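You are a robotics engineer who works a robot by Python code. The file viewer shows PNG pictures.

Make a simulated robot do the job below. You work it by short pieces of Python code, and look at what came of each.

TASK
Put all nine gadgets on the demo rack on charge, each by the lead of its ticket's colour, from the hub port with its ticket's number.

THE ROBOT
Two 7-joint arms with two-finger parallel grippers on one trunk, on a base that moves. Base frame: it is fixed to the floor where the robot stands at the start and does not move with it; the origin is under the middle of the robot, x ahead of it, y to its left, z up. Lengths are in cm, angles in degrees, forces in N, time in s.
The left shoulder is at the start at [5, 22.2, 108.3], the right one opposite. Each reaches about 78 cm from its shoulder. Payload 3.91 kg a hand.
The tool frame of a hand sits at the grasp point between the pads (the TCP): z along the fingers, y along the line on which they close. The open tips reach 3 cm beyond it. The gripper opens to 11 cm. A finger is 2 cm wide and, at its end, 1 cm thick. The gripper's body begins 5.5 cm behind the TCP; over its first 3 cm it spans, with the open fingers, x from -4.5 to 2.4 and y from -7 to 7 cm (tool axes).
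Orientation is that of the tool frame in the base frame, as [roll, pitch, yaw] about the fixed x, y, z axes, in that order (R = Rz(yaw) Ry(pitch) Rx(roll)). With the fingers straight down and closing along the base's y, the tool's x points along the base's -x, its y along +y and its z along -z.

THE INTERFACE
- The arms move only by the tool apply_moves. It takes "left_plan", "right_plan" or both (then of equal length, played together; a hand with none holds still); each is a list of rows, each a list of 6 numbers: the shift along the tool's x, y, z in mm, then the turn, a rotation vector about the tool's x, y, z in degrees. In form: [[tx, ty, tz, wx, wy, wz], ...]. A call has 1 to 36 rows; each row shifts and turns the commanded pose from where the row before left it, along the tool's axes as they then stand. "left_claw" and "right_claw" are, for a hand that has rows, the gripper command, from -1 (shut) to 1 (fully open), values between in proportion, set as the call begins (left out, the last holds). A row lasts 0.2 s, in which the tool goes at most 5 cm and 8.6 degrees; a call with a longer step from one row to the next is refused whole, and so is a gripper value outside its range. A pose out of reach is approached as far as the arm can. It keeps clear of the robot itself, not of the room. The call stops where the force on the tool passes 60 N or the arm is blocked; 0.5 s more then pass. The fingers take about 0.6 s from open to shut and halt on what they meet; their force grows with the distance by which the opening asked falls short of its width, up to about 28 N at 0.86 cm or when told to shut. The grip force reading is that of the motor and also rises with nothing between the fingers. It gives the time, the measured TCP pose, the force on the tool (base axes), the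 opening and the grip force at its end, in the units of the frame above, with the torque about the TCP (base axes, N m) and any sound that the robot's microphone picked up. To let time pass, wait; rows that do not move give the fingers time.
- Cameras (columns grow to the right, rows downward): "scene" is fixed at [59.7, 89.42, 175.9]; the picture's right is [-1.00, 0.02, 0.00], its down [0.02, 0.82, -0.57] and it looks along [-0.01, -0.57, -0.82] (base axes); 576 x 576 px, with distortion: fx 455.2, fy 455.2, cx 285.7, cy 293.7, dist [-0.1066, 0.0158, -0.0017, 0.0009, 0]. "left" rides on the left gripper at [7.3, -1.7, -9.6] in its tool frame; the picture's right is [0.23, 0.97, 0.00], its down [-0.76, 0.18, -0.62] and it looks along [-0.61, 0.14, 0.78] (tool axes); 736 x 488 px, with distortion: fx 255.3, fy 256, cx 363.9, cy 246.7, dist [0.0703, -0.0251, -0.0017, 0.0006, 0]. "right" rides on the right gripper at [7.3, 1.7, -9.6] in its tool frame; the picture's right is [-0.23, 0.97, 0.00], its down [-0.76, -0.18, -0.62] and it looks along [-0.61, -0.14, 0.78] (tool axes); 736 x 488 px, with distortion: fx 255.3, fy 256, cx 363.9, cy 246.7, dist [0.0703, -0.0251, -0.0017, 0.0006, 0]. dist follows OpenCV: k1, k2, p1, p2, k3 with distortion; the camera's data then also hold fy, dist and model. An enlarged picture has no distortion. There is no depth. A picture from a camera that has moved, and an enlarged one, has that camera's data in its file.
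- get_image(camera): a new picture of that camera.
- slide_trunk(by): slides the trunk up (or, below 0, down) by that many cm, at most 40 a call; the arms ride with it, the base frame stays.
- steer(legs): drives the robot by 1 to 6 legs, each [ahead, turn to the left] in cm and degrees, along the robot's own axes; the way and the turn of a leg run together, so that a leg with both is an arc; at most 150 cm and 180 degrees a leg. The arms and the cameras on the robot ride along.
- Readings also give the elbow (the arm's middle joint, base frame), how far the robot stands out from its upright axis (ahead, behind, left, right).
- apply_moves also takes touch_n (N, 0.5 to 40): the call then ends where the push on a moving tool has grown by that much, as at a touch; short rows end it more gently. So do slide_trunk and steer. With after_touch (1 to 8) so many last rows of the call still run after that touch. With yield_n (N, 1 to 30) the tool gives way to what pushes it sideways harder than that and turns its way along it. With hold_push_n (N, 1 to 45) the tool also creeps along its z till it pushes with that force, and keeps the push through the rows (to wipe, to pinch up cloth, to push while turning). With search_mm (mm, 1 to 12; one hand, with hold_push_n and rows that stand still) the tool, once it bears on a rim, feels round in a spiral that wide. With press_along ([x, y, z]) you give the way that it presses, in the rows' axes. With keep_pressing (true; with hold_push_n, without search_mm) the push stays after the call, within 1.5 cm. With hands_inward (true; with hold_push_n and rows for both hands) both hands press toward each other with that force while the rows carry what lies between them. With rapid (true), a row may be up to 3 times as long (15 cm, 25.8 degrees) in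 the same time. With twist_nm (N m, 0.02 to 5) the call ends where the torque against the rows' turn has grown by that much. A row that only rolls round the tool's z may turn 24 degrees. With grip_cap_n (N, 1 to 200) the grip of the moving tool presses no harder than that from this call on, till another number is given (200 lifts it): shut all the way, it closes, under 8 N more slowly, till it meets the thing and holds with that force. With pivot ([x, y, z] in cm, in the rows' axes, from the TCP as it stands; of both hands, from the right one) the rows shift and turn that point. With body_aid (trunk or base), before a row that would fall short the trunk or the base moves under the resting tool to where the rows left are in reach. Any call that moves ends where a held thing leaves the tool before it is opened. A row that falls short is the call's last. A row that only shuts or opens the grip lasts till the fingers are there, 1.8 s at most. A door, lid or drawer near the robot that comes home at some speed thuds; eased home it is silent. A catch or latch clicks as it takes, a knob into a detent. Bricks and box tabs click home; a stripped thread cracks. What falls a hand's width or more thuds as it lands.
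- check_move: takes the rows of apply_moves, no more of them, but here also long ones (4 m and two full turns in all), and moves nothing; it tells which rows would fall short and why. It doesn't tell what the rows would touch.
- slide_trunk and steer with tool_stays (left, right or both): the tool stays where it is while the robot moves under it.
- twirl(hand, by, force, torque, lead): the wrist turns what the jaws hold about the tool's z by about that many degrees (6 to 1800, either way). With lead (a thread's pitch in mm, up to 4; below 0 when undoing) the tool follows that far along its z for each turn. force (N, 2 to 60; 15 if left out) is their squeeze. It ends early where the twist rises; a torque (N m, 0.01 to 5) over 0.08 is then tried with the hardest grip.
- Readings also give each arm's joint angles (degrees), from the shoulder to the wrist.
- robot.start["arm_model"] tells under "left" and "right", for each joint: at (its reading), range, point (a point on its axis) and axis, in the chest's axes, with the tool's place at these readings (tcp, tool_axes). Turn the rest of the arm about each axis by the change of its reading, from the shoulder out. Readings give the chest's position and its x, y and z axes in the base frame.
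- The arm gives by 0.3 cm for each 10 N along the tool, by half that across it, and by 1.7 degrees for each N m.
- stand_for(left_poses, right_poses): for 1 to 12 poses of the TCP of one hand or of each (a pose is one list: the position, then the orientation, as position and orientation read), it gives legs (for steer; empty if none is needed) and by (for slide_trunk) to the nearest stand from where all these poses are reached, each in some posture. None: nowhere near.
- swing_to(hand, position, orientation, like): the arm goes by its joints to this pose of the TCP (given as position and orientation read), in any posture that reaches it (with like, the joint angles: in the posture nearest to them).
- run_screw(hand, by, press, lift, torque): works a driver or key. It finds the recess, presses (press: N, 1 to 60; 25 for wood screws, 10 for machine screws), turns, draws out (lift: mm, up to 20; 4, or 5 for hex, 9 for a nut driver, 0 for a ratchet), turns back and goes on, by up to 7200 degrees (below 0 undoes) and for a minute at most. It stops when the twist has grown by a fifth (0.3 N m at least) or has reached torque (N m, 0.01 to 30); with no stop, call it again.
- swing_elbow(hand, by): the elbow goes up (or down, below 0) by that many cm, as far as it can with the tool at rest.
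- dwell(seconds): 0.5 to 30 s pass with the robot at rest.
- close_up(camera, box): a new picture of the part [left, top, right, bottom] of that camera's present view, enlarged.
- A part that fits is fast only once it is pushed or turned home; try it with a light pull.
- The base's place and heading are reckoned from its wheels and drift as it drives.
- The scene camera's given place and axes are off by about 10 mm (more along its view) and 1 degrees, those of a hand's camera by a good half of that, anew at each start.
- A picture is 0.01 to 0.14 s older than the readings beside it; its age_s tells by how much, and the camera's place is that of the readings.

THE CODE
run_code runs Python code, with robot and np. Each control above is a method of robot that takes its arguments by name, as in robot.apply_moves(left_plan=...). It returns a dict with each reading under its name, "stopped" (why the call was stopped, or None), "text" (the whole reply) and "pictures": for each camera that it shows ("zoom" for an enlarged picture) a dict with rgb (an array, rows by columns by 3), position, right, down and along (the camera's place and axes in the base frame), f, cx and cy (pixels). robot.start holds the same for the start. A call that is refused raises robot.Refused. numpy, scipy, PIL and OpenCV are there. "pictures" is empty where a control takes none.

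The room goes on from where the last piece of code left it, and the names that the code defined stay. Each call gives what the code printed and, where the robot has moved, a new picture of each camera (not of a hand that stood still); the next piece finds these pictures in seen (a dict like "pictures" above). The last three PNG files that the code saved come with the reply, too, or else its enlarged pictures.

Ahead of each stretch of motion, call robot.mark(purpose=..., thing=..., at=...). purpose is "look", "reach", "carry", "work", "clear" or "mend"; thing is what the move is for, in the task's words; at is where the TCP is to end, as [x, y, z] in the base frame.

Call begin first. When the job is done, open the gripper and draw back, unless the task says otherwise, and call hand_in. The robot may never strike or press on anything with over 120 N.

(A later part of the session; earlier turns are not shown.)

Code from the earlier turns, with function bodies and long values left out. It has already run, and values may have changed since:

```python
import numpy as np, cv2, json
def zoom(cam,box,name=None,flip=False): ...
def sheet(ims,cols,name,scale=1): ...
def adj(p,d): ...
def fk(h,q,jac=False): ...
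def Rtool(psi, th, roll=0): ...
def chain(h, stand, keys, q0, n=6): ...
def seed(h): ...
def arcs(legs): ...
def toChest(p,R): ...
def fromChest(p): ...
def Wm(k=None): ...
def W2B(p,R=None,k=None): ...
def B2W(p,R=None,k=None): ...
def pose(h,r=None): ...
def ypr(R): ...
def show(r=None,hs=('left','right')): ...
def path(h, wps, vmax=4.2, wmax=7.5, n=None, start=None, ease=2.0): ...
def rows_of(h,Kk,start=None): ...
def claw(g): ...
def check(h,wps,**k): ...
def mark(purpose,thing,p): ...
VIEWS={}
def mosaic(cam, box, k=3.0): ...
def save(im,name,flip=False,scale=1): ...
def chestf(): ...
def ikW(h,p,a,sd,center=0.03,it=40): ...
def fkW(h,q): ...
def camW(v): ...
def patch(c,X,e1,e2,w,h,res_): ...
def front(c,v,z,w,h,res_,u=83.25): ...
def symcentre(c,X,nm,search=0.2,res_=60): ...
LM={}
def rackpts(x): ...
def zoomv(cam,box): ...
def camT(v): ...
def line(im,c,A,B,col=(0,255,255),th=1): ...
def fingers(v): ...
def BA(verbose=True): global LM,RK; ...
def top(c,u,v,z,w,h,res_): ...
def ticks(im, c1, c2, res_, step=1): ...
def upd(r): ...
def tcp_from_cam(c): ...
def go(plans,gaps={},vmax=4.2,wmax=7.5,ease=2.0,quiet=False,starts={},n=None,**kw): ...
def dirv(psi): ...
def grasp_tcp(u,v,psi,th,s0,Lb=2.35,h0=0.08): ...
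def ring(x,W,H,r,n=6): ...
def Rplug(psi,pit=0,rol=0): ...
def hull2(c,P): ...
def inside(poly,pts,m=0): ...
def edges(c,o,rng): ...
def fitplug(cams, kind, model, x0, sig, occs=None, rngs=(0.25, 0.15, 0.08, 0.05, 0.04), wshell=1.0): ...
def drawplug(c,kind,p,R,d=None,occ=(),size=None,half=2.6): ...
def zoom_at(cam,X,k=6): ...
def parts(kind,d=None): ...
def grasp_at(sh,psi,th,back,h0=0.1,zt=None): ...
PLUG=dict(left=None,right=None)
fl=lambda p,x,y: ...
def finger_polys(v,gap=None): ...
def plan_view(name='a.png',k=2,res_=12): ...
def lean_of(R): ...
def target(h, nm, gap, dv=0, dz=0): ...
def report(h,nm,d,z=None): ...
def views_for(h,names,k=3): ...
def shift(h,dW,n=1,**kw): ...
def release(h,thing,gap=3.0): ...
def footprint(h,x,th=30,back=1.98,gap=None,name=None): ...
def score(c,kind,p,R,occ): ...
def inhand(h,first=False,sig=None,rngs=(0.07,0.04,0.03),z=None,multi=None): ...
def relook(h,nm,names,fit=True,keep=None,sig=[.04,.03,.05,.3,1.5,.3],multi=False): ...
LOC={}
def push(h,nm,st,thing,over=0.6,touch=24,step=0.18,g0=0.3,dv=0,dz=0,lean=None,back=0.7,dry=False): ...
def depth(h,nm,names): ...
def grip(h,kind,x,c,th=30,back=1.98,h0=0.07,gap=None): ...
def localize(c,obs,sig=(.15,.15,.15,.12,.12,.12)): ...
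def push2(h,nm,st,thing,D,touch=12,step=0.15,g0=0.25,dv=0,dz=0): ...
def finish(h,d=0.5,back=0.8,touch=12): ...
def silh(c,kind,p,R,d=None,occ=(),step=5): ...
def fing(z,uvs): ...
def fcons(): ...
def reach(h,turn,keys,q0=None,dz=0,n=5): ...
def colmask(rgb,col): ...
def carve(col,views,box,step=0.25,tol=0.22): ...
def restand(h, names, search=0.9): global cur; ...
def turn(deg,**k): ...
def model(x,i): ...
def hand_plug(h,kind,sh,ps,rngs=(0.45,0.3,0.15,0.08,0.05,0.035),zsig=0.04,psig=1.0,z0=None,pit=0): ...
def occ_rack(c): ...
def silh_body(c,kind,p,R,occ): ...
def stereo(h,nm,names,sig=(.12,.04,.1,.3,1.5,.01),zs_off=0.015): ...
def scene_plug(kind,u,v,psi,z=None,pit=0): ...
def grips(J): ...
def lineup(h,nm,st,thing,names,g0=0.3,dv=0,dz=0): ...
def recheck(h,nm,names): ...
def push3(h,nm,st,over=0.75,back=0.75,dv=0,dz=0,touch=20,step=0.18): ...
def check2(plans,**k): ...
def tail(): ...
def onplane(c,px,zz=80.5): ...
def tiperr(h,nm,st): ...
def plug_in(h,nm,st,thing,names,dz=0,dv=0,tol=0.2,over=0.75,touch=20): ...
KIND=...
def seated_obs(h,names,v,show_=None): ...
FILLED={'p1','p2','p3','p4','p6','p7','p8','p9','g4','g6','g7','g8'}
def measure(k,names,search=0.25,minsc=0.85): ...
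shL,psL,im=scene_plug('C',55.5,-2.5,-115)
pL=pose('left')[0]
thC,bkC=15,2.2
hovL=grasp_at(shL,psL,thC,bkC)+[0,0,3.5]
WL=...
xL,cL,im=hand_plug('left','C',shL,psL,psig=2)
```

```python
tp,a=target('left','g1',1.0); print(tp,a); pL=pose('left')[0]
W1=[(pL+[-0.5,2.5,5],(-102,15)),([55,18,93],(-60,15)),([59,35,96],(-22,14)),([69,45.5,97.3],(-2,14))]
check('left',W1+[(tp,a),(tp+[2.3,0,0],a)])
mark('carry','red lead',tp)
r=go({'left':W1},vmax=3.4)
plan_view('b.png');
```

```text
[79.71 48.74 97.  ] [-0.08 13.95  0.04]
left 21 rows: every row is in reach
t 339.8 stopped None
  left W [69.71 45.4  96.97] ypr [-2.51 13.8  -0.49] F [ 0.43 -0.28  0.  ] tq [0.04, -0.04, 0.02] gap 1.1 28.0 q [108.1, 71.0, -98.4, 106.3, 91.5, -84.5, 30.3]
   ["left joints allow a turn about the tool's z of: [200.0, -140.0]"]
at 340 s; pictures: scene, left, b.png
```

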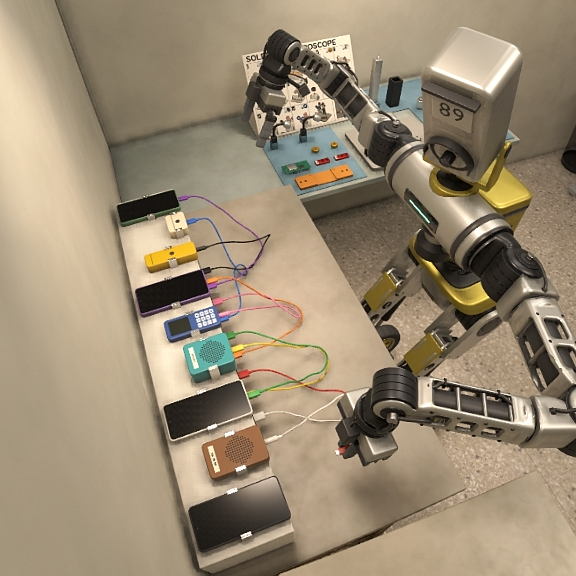

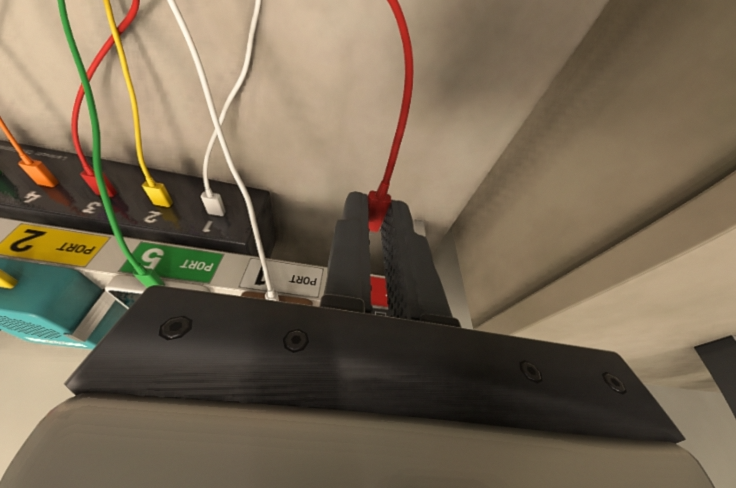

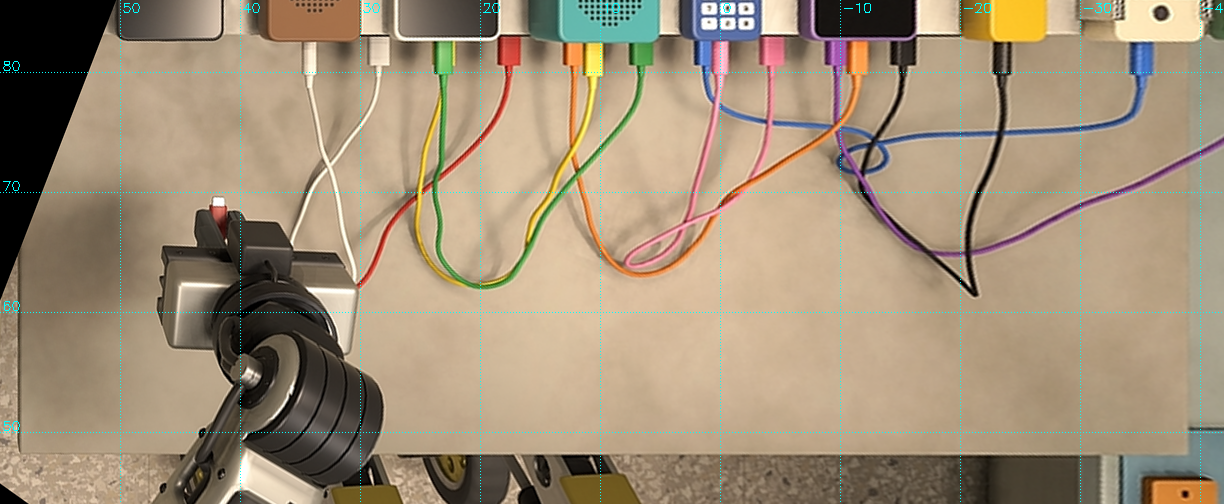

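```python
r=go({'left':[(tp-[3,0.4,0],(0,a[1])),(tp,a)]},vmax=3)
st=stereo('left','g1',['g2','g3','p1','p2'],sig=(.1,.04,.1,.3,1.2,.3),zs_off=0.03)
```

```text
t 341.5 stopped None
  left W [79.32 48.9  97.16] ypr [ 0.38 14.3   0.29] F [-0.46 -0.35 -0.1 ] tq [0.01, -0.01, 0.0] gap 1.1 27.7 q [105.0, 55.8, -99.3, 76.9, 92.7, -81.4, 18.4]
   ["left joints allow a turn about the tool's z of: [190.0, -150.0]"]

g2 [-0.01  0.04 -0.1  -0.37 -0.13 -0.07] 25
g3 [-0.    0.03 -0.11  0.    0.   -0.  ] 10
p1 [-0.05  0.03 -0.1   0.06  0.65 -1.11] 26
p2 [-0.04  0.01 -0.13 -0.08  0.46 -1.05] 30
localize [-0.024 -0.014 -0.093 -0.303 -0.001 -0.073] cost 3.9
change [-0.035 -0.018  0.036 -0.052  0.322 -0.011 -0.01  -0.034  0.007] p [-1.125 -0.039  3.076] [-0.022 13.624  0.05 ]
tip - socket [-1.378  0.163  0.125] roll,pitch,yaw [0.292 0.982 0.385]
at 342 s; pictures: scene, left, a.png
```

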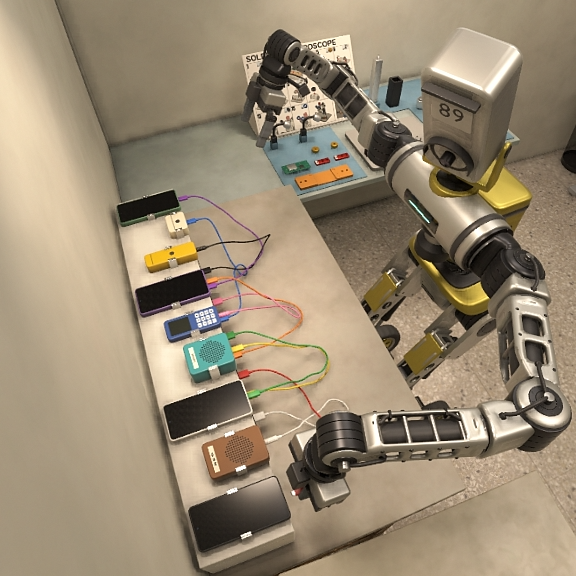

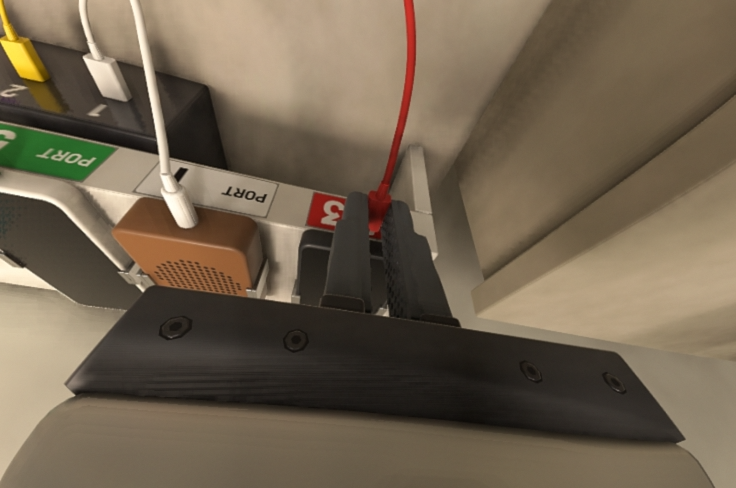

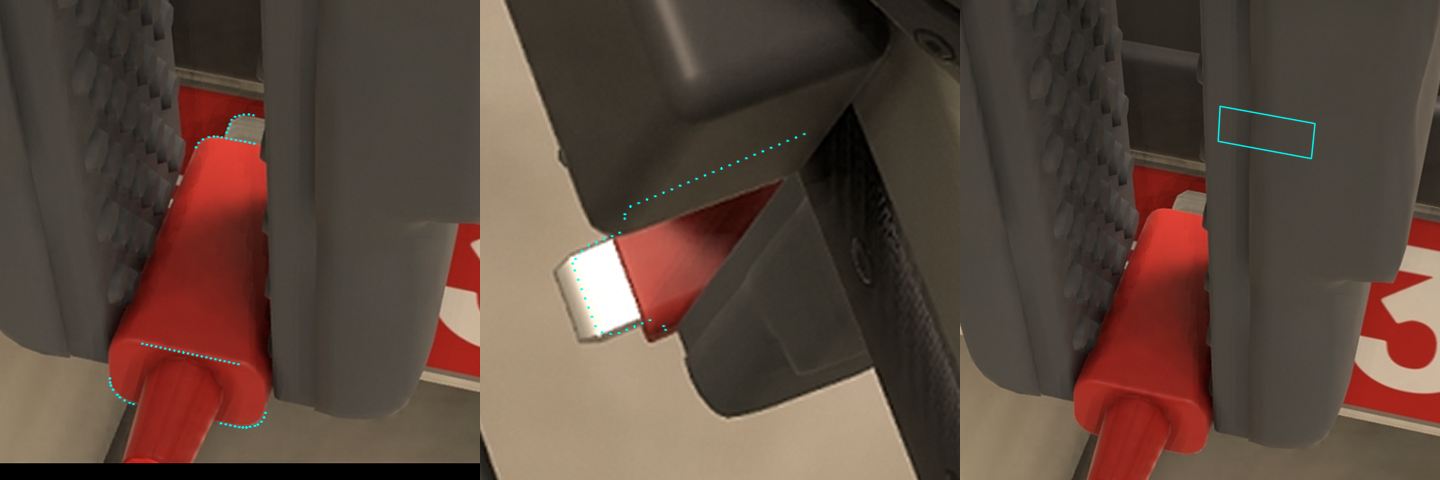

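```python
def tipcheck(h,nm,names,name='a.png'):
    v=VIEWS['tmp']=views_for(h,names); o=measure('tmp',names,0.4); d=LOC[h]=localize(camW(v),o); P=PLUG[h]
    tp_,tR=pose(h); z=zoom_at(h,tp_+tR@(P['p']+P['R']@[-0.5,0,0.3])); st,im2=report(h,nm,d,z)
    p=st[0]+st[1]@P['p']; R=st[1]@P['R']; zs=zoom_at('scene',p,8); cs=camW(zs)
    sheet([drawplug(cs,P['kind'],p,R,size=480,half=2.4),np.clip(im2[:480,100:636]*1.4,0,255).astype(np.uint8)],2,name); return st,cs,p,R
PLUG['left'].update(p=np.array([-1.15,-0.021,3.119]),R=Rtool(-0.076,13.949,0.04).T)
im=inhand('left',rngs=(0.08,0.04,0.03),sig=[.05,.03,.05,.3,1.0,.3])
st,cs,p,R=tipcheck('left','g1',['g2','p1','p2'])
```

```text
in hand: score 28.7 change [ 0.029  0.003 -0.02  -0.09   0.681 -0.003] p [-1.173 -0.018  3.146] level lean [ 0.013 13.268  0.043]

g2 [-0.01  0.04 -0.1  -0.38 -0.13 -0.07] 25
p1 [-0.05  0.03 -0.1   0.06  0.65 -1.11] 25
p2 [-0.04  0.01 -0.13 -0.07  0.46 -1.06] 30
localize [-0.057  0.025 -0.058 -0.147  0.038 -0.08 ] cost 2.1
tip - socket [-1.286  0.166  0.052] roll,pitch,yaw [0.283 1.183 0.374]
at 342 s; pictures: a.png
```

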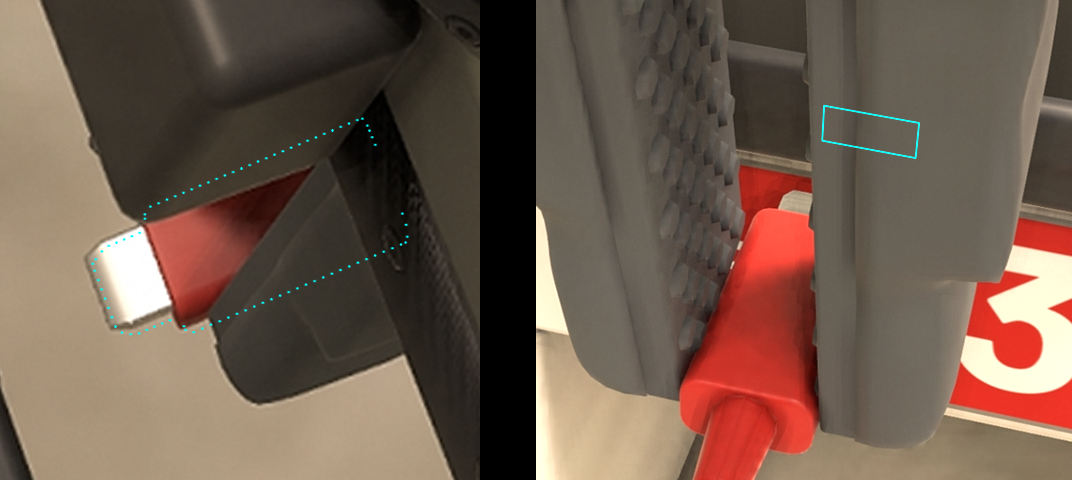

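```python
st=lineup('left','g1',st,'red lead',['g2','p1','p2'],g0=0.36)
st,cs,p,R=tipcheck('left','g1',['g2','p1','p2'])
z=zoomv('left',[353,212,403,245]); c=adj(camW(z),LOC['left']); im=z['rgb'].copy()
q=[LM['g1']+[0,a_*1.05/2,b*.48/2] for a_,b in[(1,1),(-1,1),(-1,-1),(1,-1)]]
im=np.clip(im*1.6,0,255).astype(np.uint8)
for i in range(4): line(im,c,q[i],q[(i+1)%4])
save(im,'b.png',flip=True)
```

```text
g2 [ 0.01 -0.02  0.04 -0.42 -0.15  0.01] 24
p1 [-0.    0.04  0.1   0.01  0.14 -0.73] 24
p2 [ 0.01  0.04  0.07 -0.21  0.06 -0.27] 30
localize [ 0.084 -0.044 -0.077 -0.065  0.006 -0.042] cost 1.0
tip - socket [-0.32  -0.078 -0.023] roll,pitch,yaw [-0.194  0.016  0.051]

g2 [ 0.01 -0.02  0.04 -0.41 -0.16  0.01] 24
p1 [-0.    0.04  0.1   0.01  0.14 -0.74] 24
p2 [ 0.01  0.04  0.07 -0.21  0.07 -0.26] 30
localize [ 0.083 -0.043 -0.076 -0.062  0.007 -0.042] cost 0.9
tip - socket [-0.319 -0.078 -0.024] roll,pitch,yaw [-0.194  0.014  0.051]
at 342 s; pictures: scene, left, a.png, b.png
```

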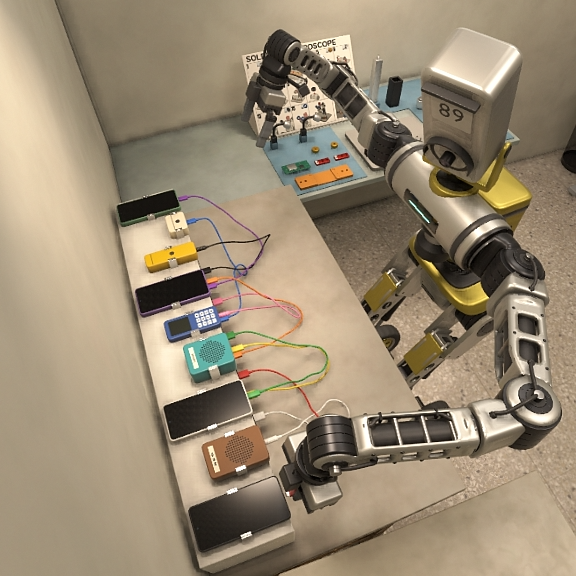

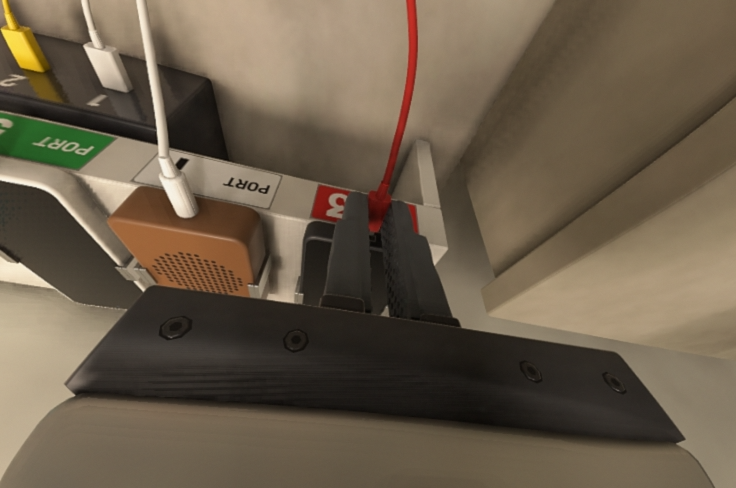

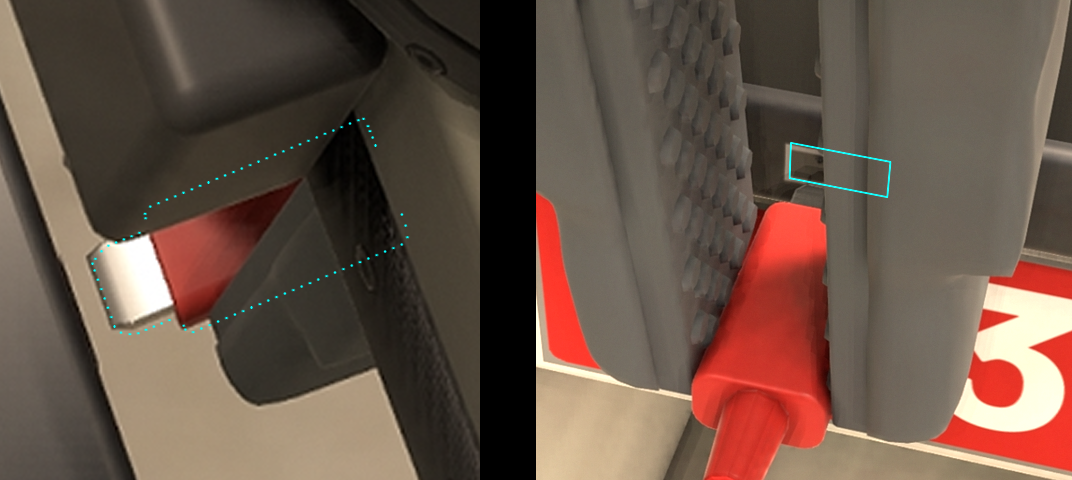

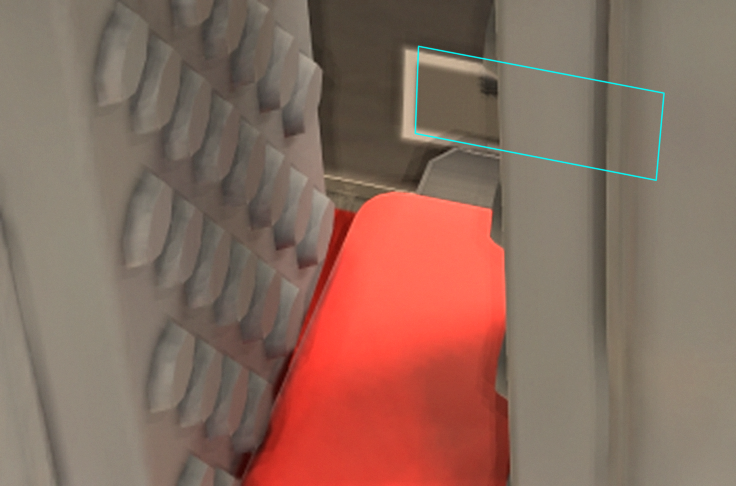

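```python
r=push3('left','g1',st,over=0.7,back=0.72,dv=0.06,dz=-0.005)
st=recheck('left','g1',['g2','p1','p2'])
```

```text
t 345.4 stopped None
  left W [81.41 48.84 97.11] ypr [ 0.03 13.1   0.1 ] F [ 2.62 -0.19 -0.3 ] tq [0.12, -0.05, 0.0] gap 1.1 27.6 q [103.6, 51.0, -98.4, 69.0, 93.7, -82.5, 15.0]
   ["left joints allow a turn about the tool's z of: [180.0, -150.0]", 'heard: snap']

g2 [ 0.02 -0.    0.04 -0.4  -0.14  0.02] 24
p1 [ 0.01  0.06  0.12 -0.07  0.05 -0.65] 22
p2 [ 0.01  0.07  0.08 -0.42 -0.09 -0.02] 29
localize [ 0.074 -0.036 -0.097 -0.03   0.038 -0.041] cost 0.8
tip - socket [0.624 0.051 0.006] roll,pitch,yaw [ 0.092 -0.222  0.127]
at 345 s; pictures: scene, left, a.png
```

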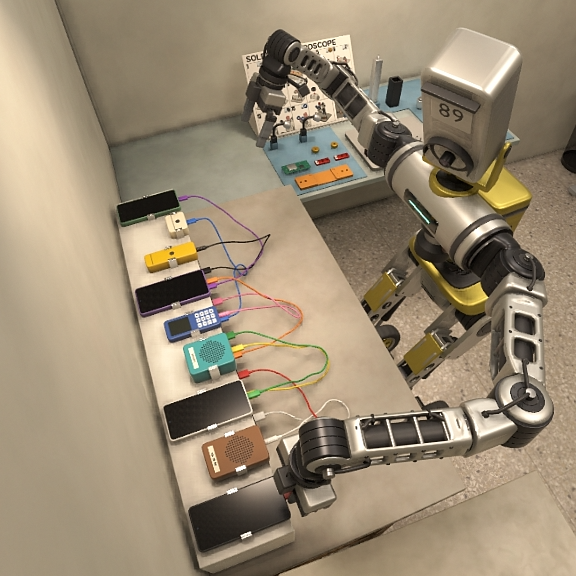

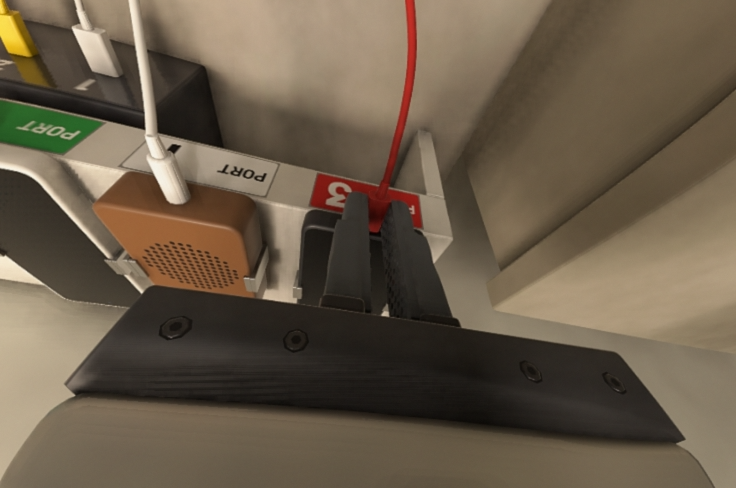

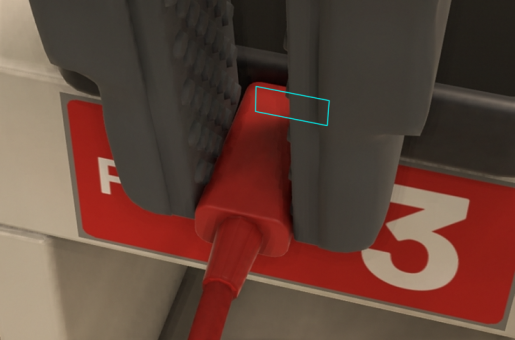

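```python
FILLED.add('g1'); pL=pose('left')[0]
WL=[(pL+[-1.5,0,3.2],(0,13)),([72,46,106],(0,19)),([58,38,110],(0,28))]
check('left',WL)
release('left','red lead',3.0)
mark('clear','red lead',np.array(WL[-1][0],float))
r=go({'left':WL},{'left':11},vmax=3.6)
def inspect_all(names):
    ims=[]
    for nm in names:
        z=zoom_at('scene',LM[nm]+[-1,0,0],12); c=camW(z)
        m=lambda x,i:(LM[nm]+x[:3],Rplug(*x[3:6]),None)
        x=fitplug([c],KIND[nm],m,np.zeros(6),np.array([.3,.1,.02,1,1,.5]),rngs=(0.3,0.15,0.1),wshell=0)
        print(nm,np.round(x[:3],2),end=' | ')
        im=z['rgb'][138:438,138:438].copy(); cv2.putText(im,nm,(5,25),0,0.8,(0,255,255),2); ims.append(im)
    print(); return ims
sheet(inspect_all([f'g{i}' for i in range(1,10)]),5,'a.png')
sheet(inspect_all([f'p{i}' for i in range(1,10)]),5,'b.png')
plan_view('c.png');
```

```text
left 10 rows: every row is in reach
opened 3.02 345.9 [0.0, -0.7, -0.2]
t 348.5 stopped None
  left W [ 58.04  38.08 109.92] ypr [ 0.51 28.1  -0.  ] F [-0.82 -0.43 -0.2 ] tq [0.0, -0.02, -0.01] gap 11.0 0.3 q [127.3, 76.7, -83.7, 133.0, 102.7, -98.7, 55.5]
   ["left joints allow a turn about the tool's z of: [220.0, -110.0]"]
g1 [-0.01 -0.02 -0.  ] | g2 [-0.05 -0.02 -0.  ] | g3 [-0.02  0.03 -0.  ] | g4 [-0.02 -0.    0.  ] | g5 [-0.02  0.02 -0.  ] | g6 [-0.03 -0.   -0.  ] | g7 [-0.04  0.02 -0.  ] | g8 [-0.04 -0.01 -0.  ] | g9 [-0.02 -0.04  0.  ] | 
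p1 [ 0.01 -0.02  0.  ] | p2 [ 0.01  0.   -0.  ] | p3 [ 0.01  0.02 -0.  ] | p4 [0.   0.02 0.  ] | p5 [ 0.01 -0.02  0.  ] | p6 [ 0.01  0.   -0.  ] | p7 [ 0.02 -0.   -0.  ] | p8 [0.01 0.01 0.  ] | p9 [ 0.   -0.02  0.  ] |
at 348 s; pictures: scene, left, a.png, b.png, c.png
```

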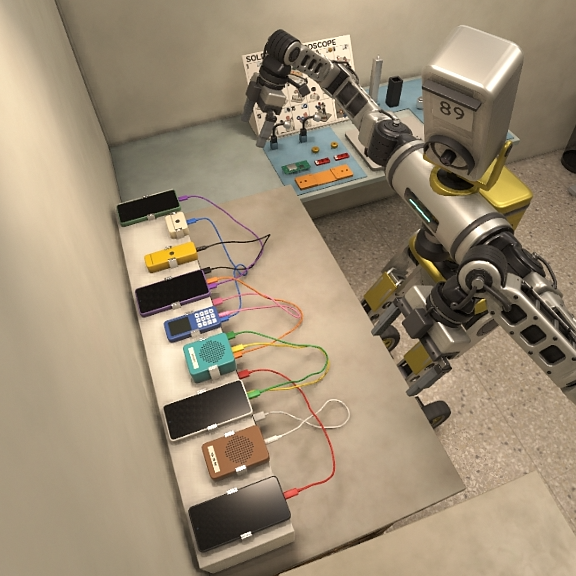

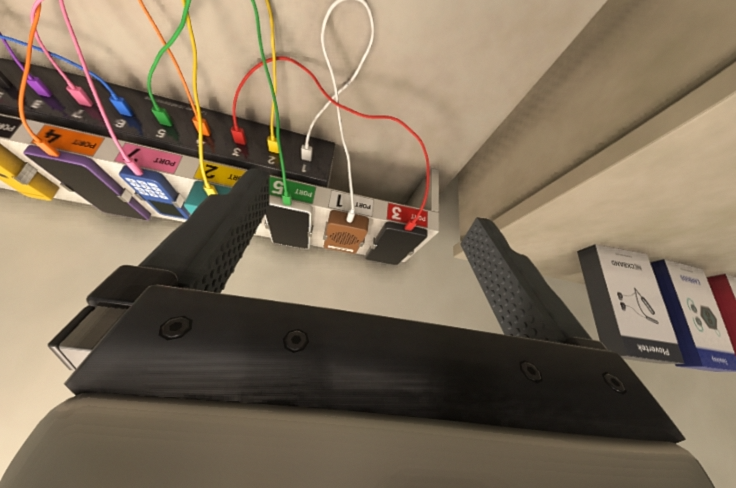

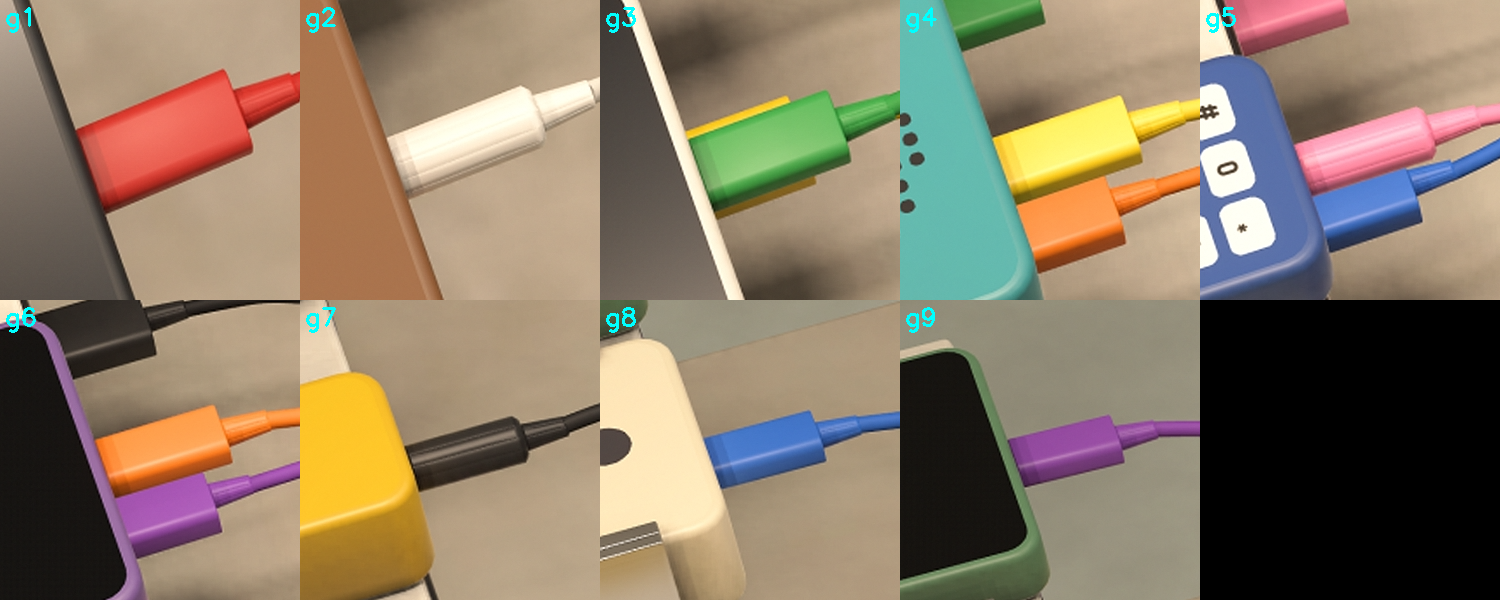

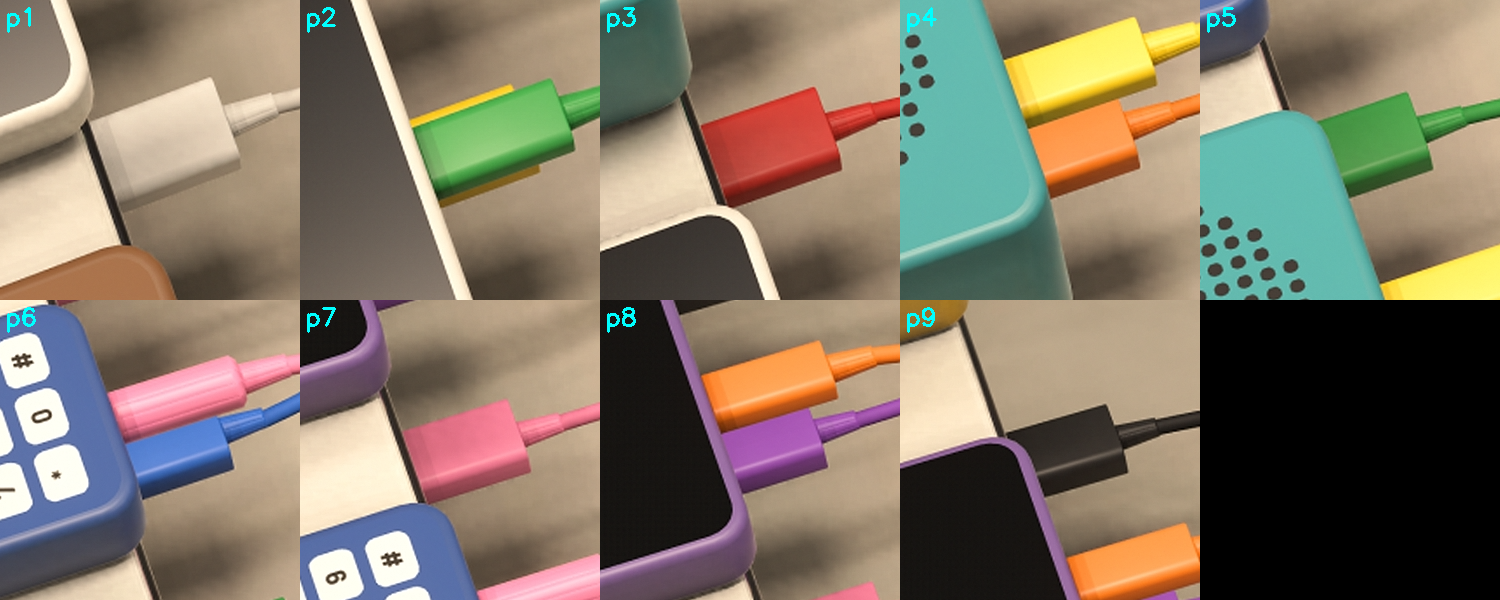

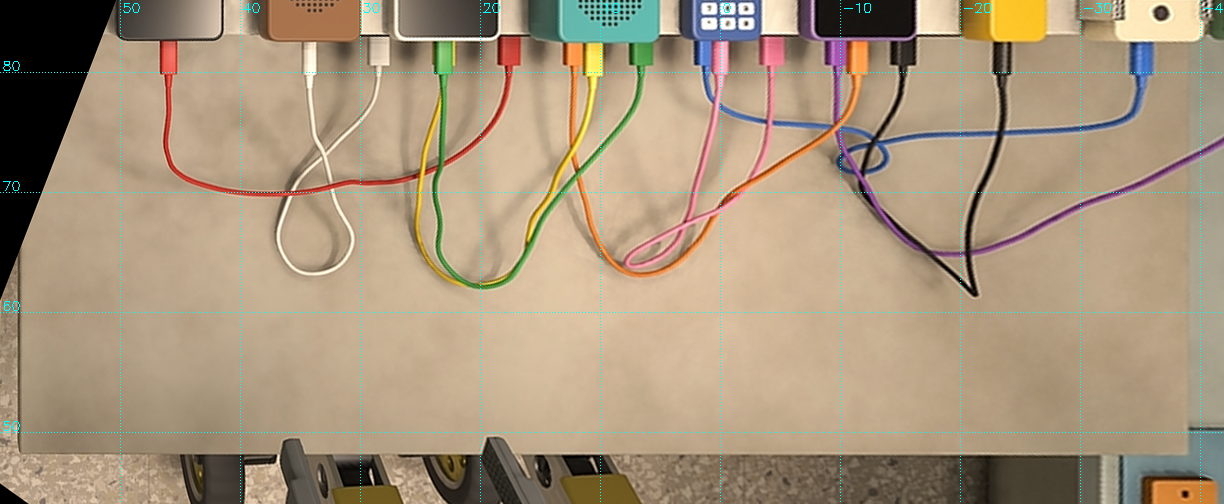

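```python
a_=zoom('right',[360,50,735,260])['rgb'][::-1,::-1]; b_=zoom('left',[0,40,440,270])['rgb'][::-1,::-1]
save(b_,'a.png',scale=1.6); save(a_,'b.png',scale=1.6)
```

```text
at 348 s; pictures: a.png, b.png
```

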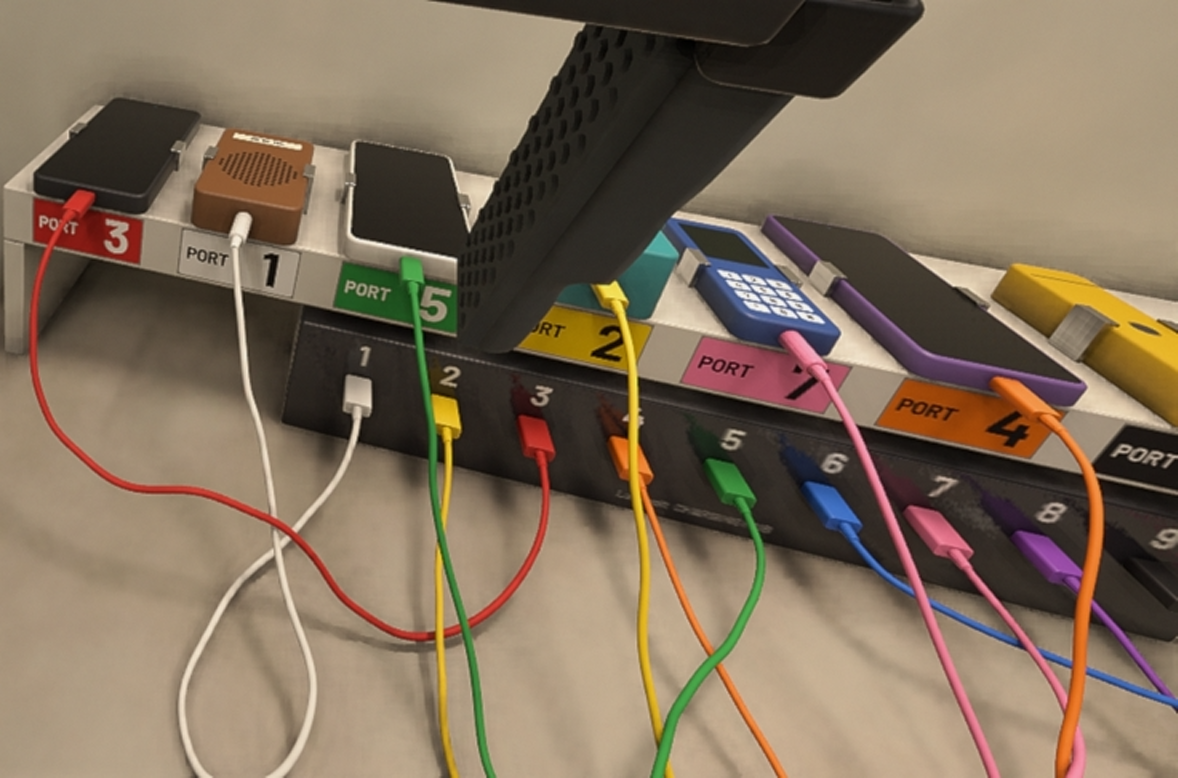

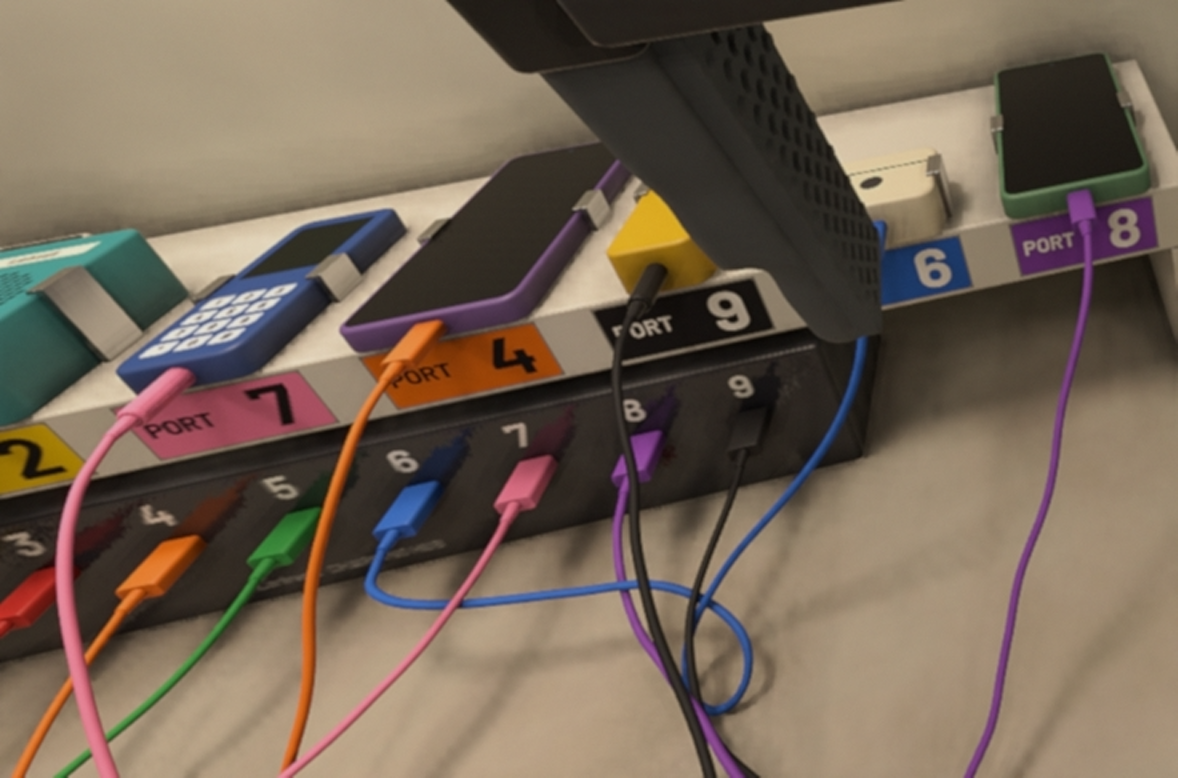

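Request:
hand_in()

```text
Handed in.
```

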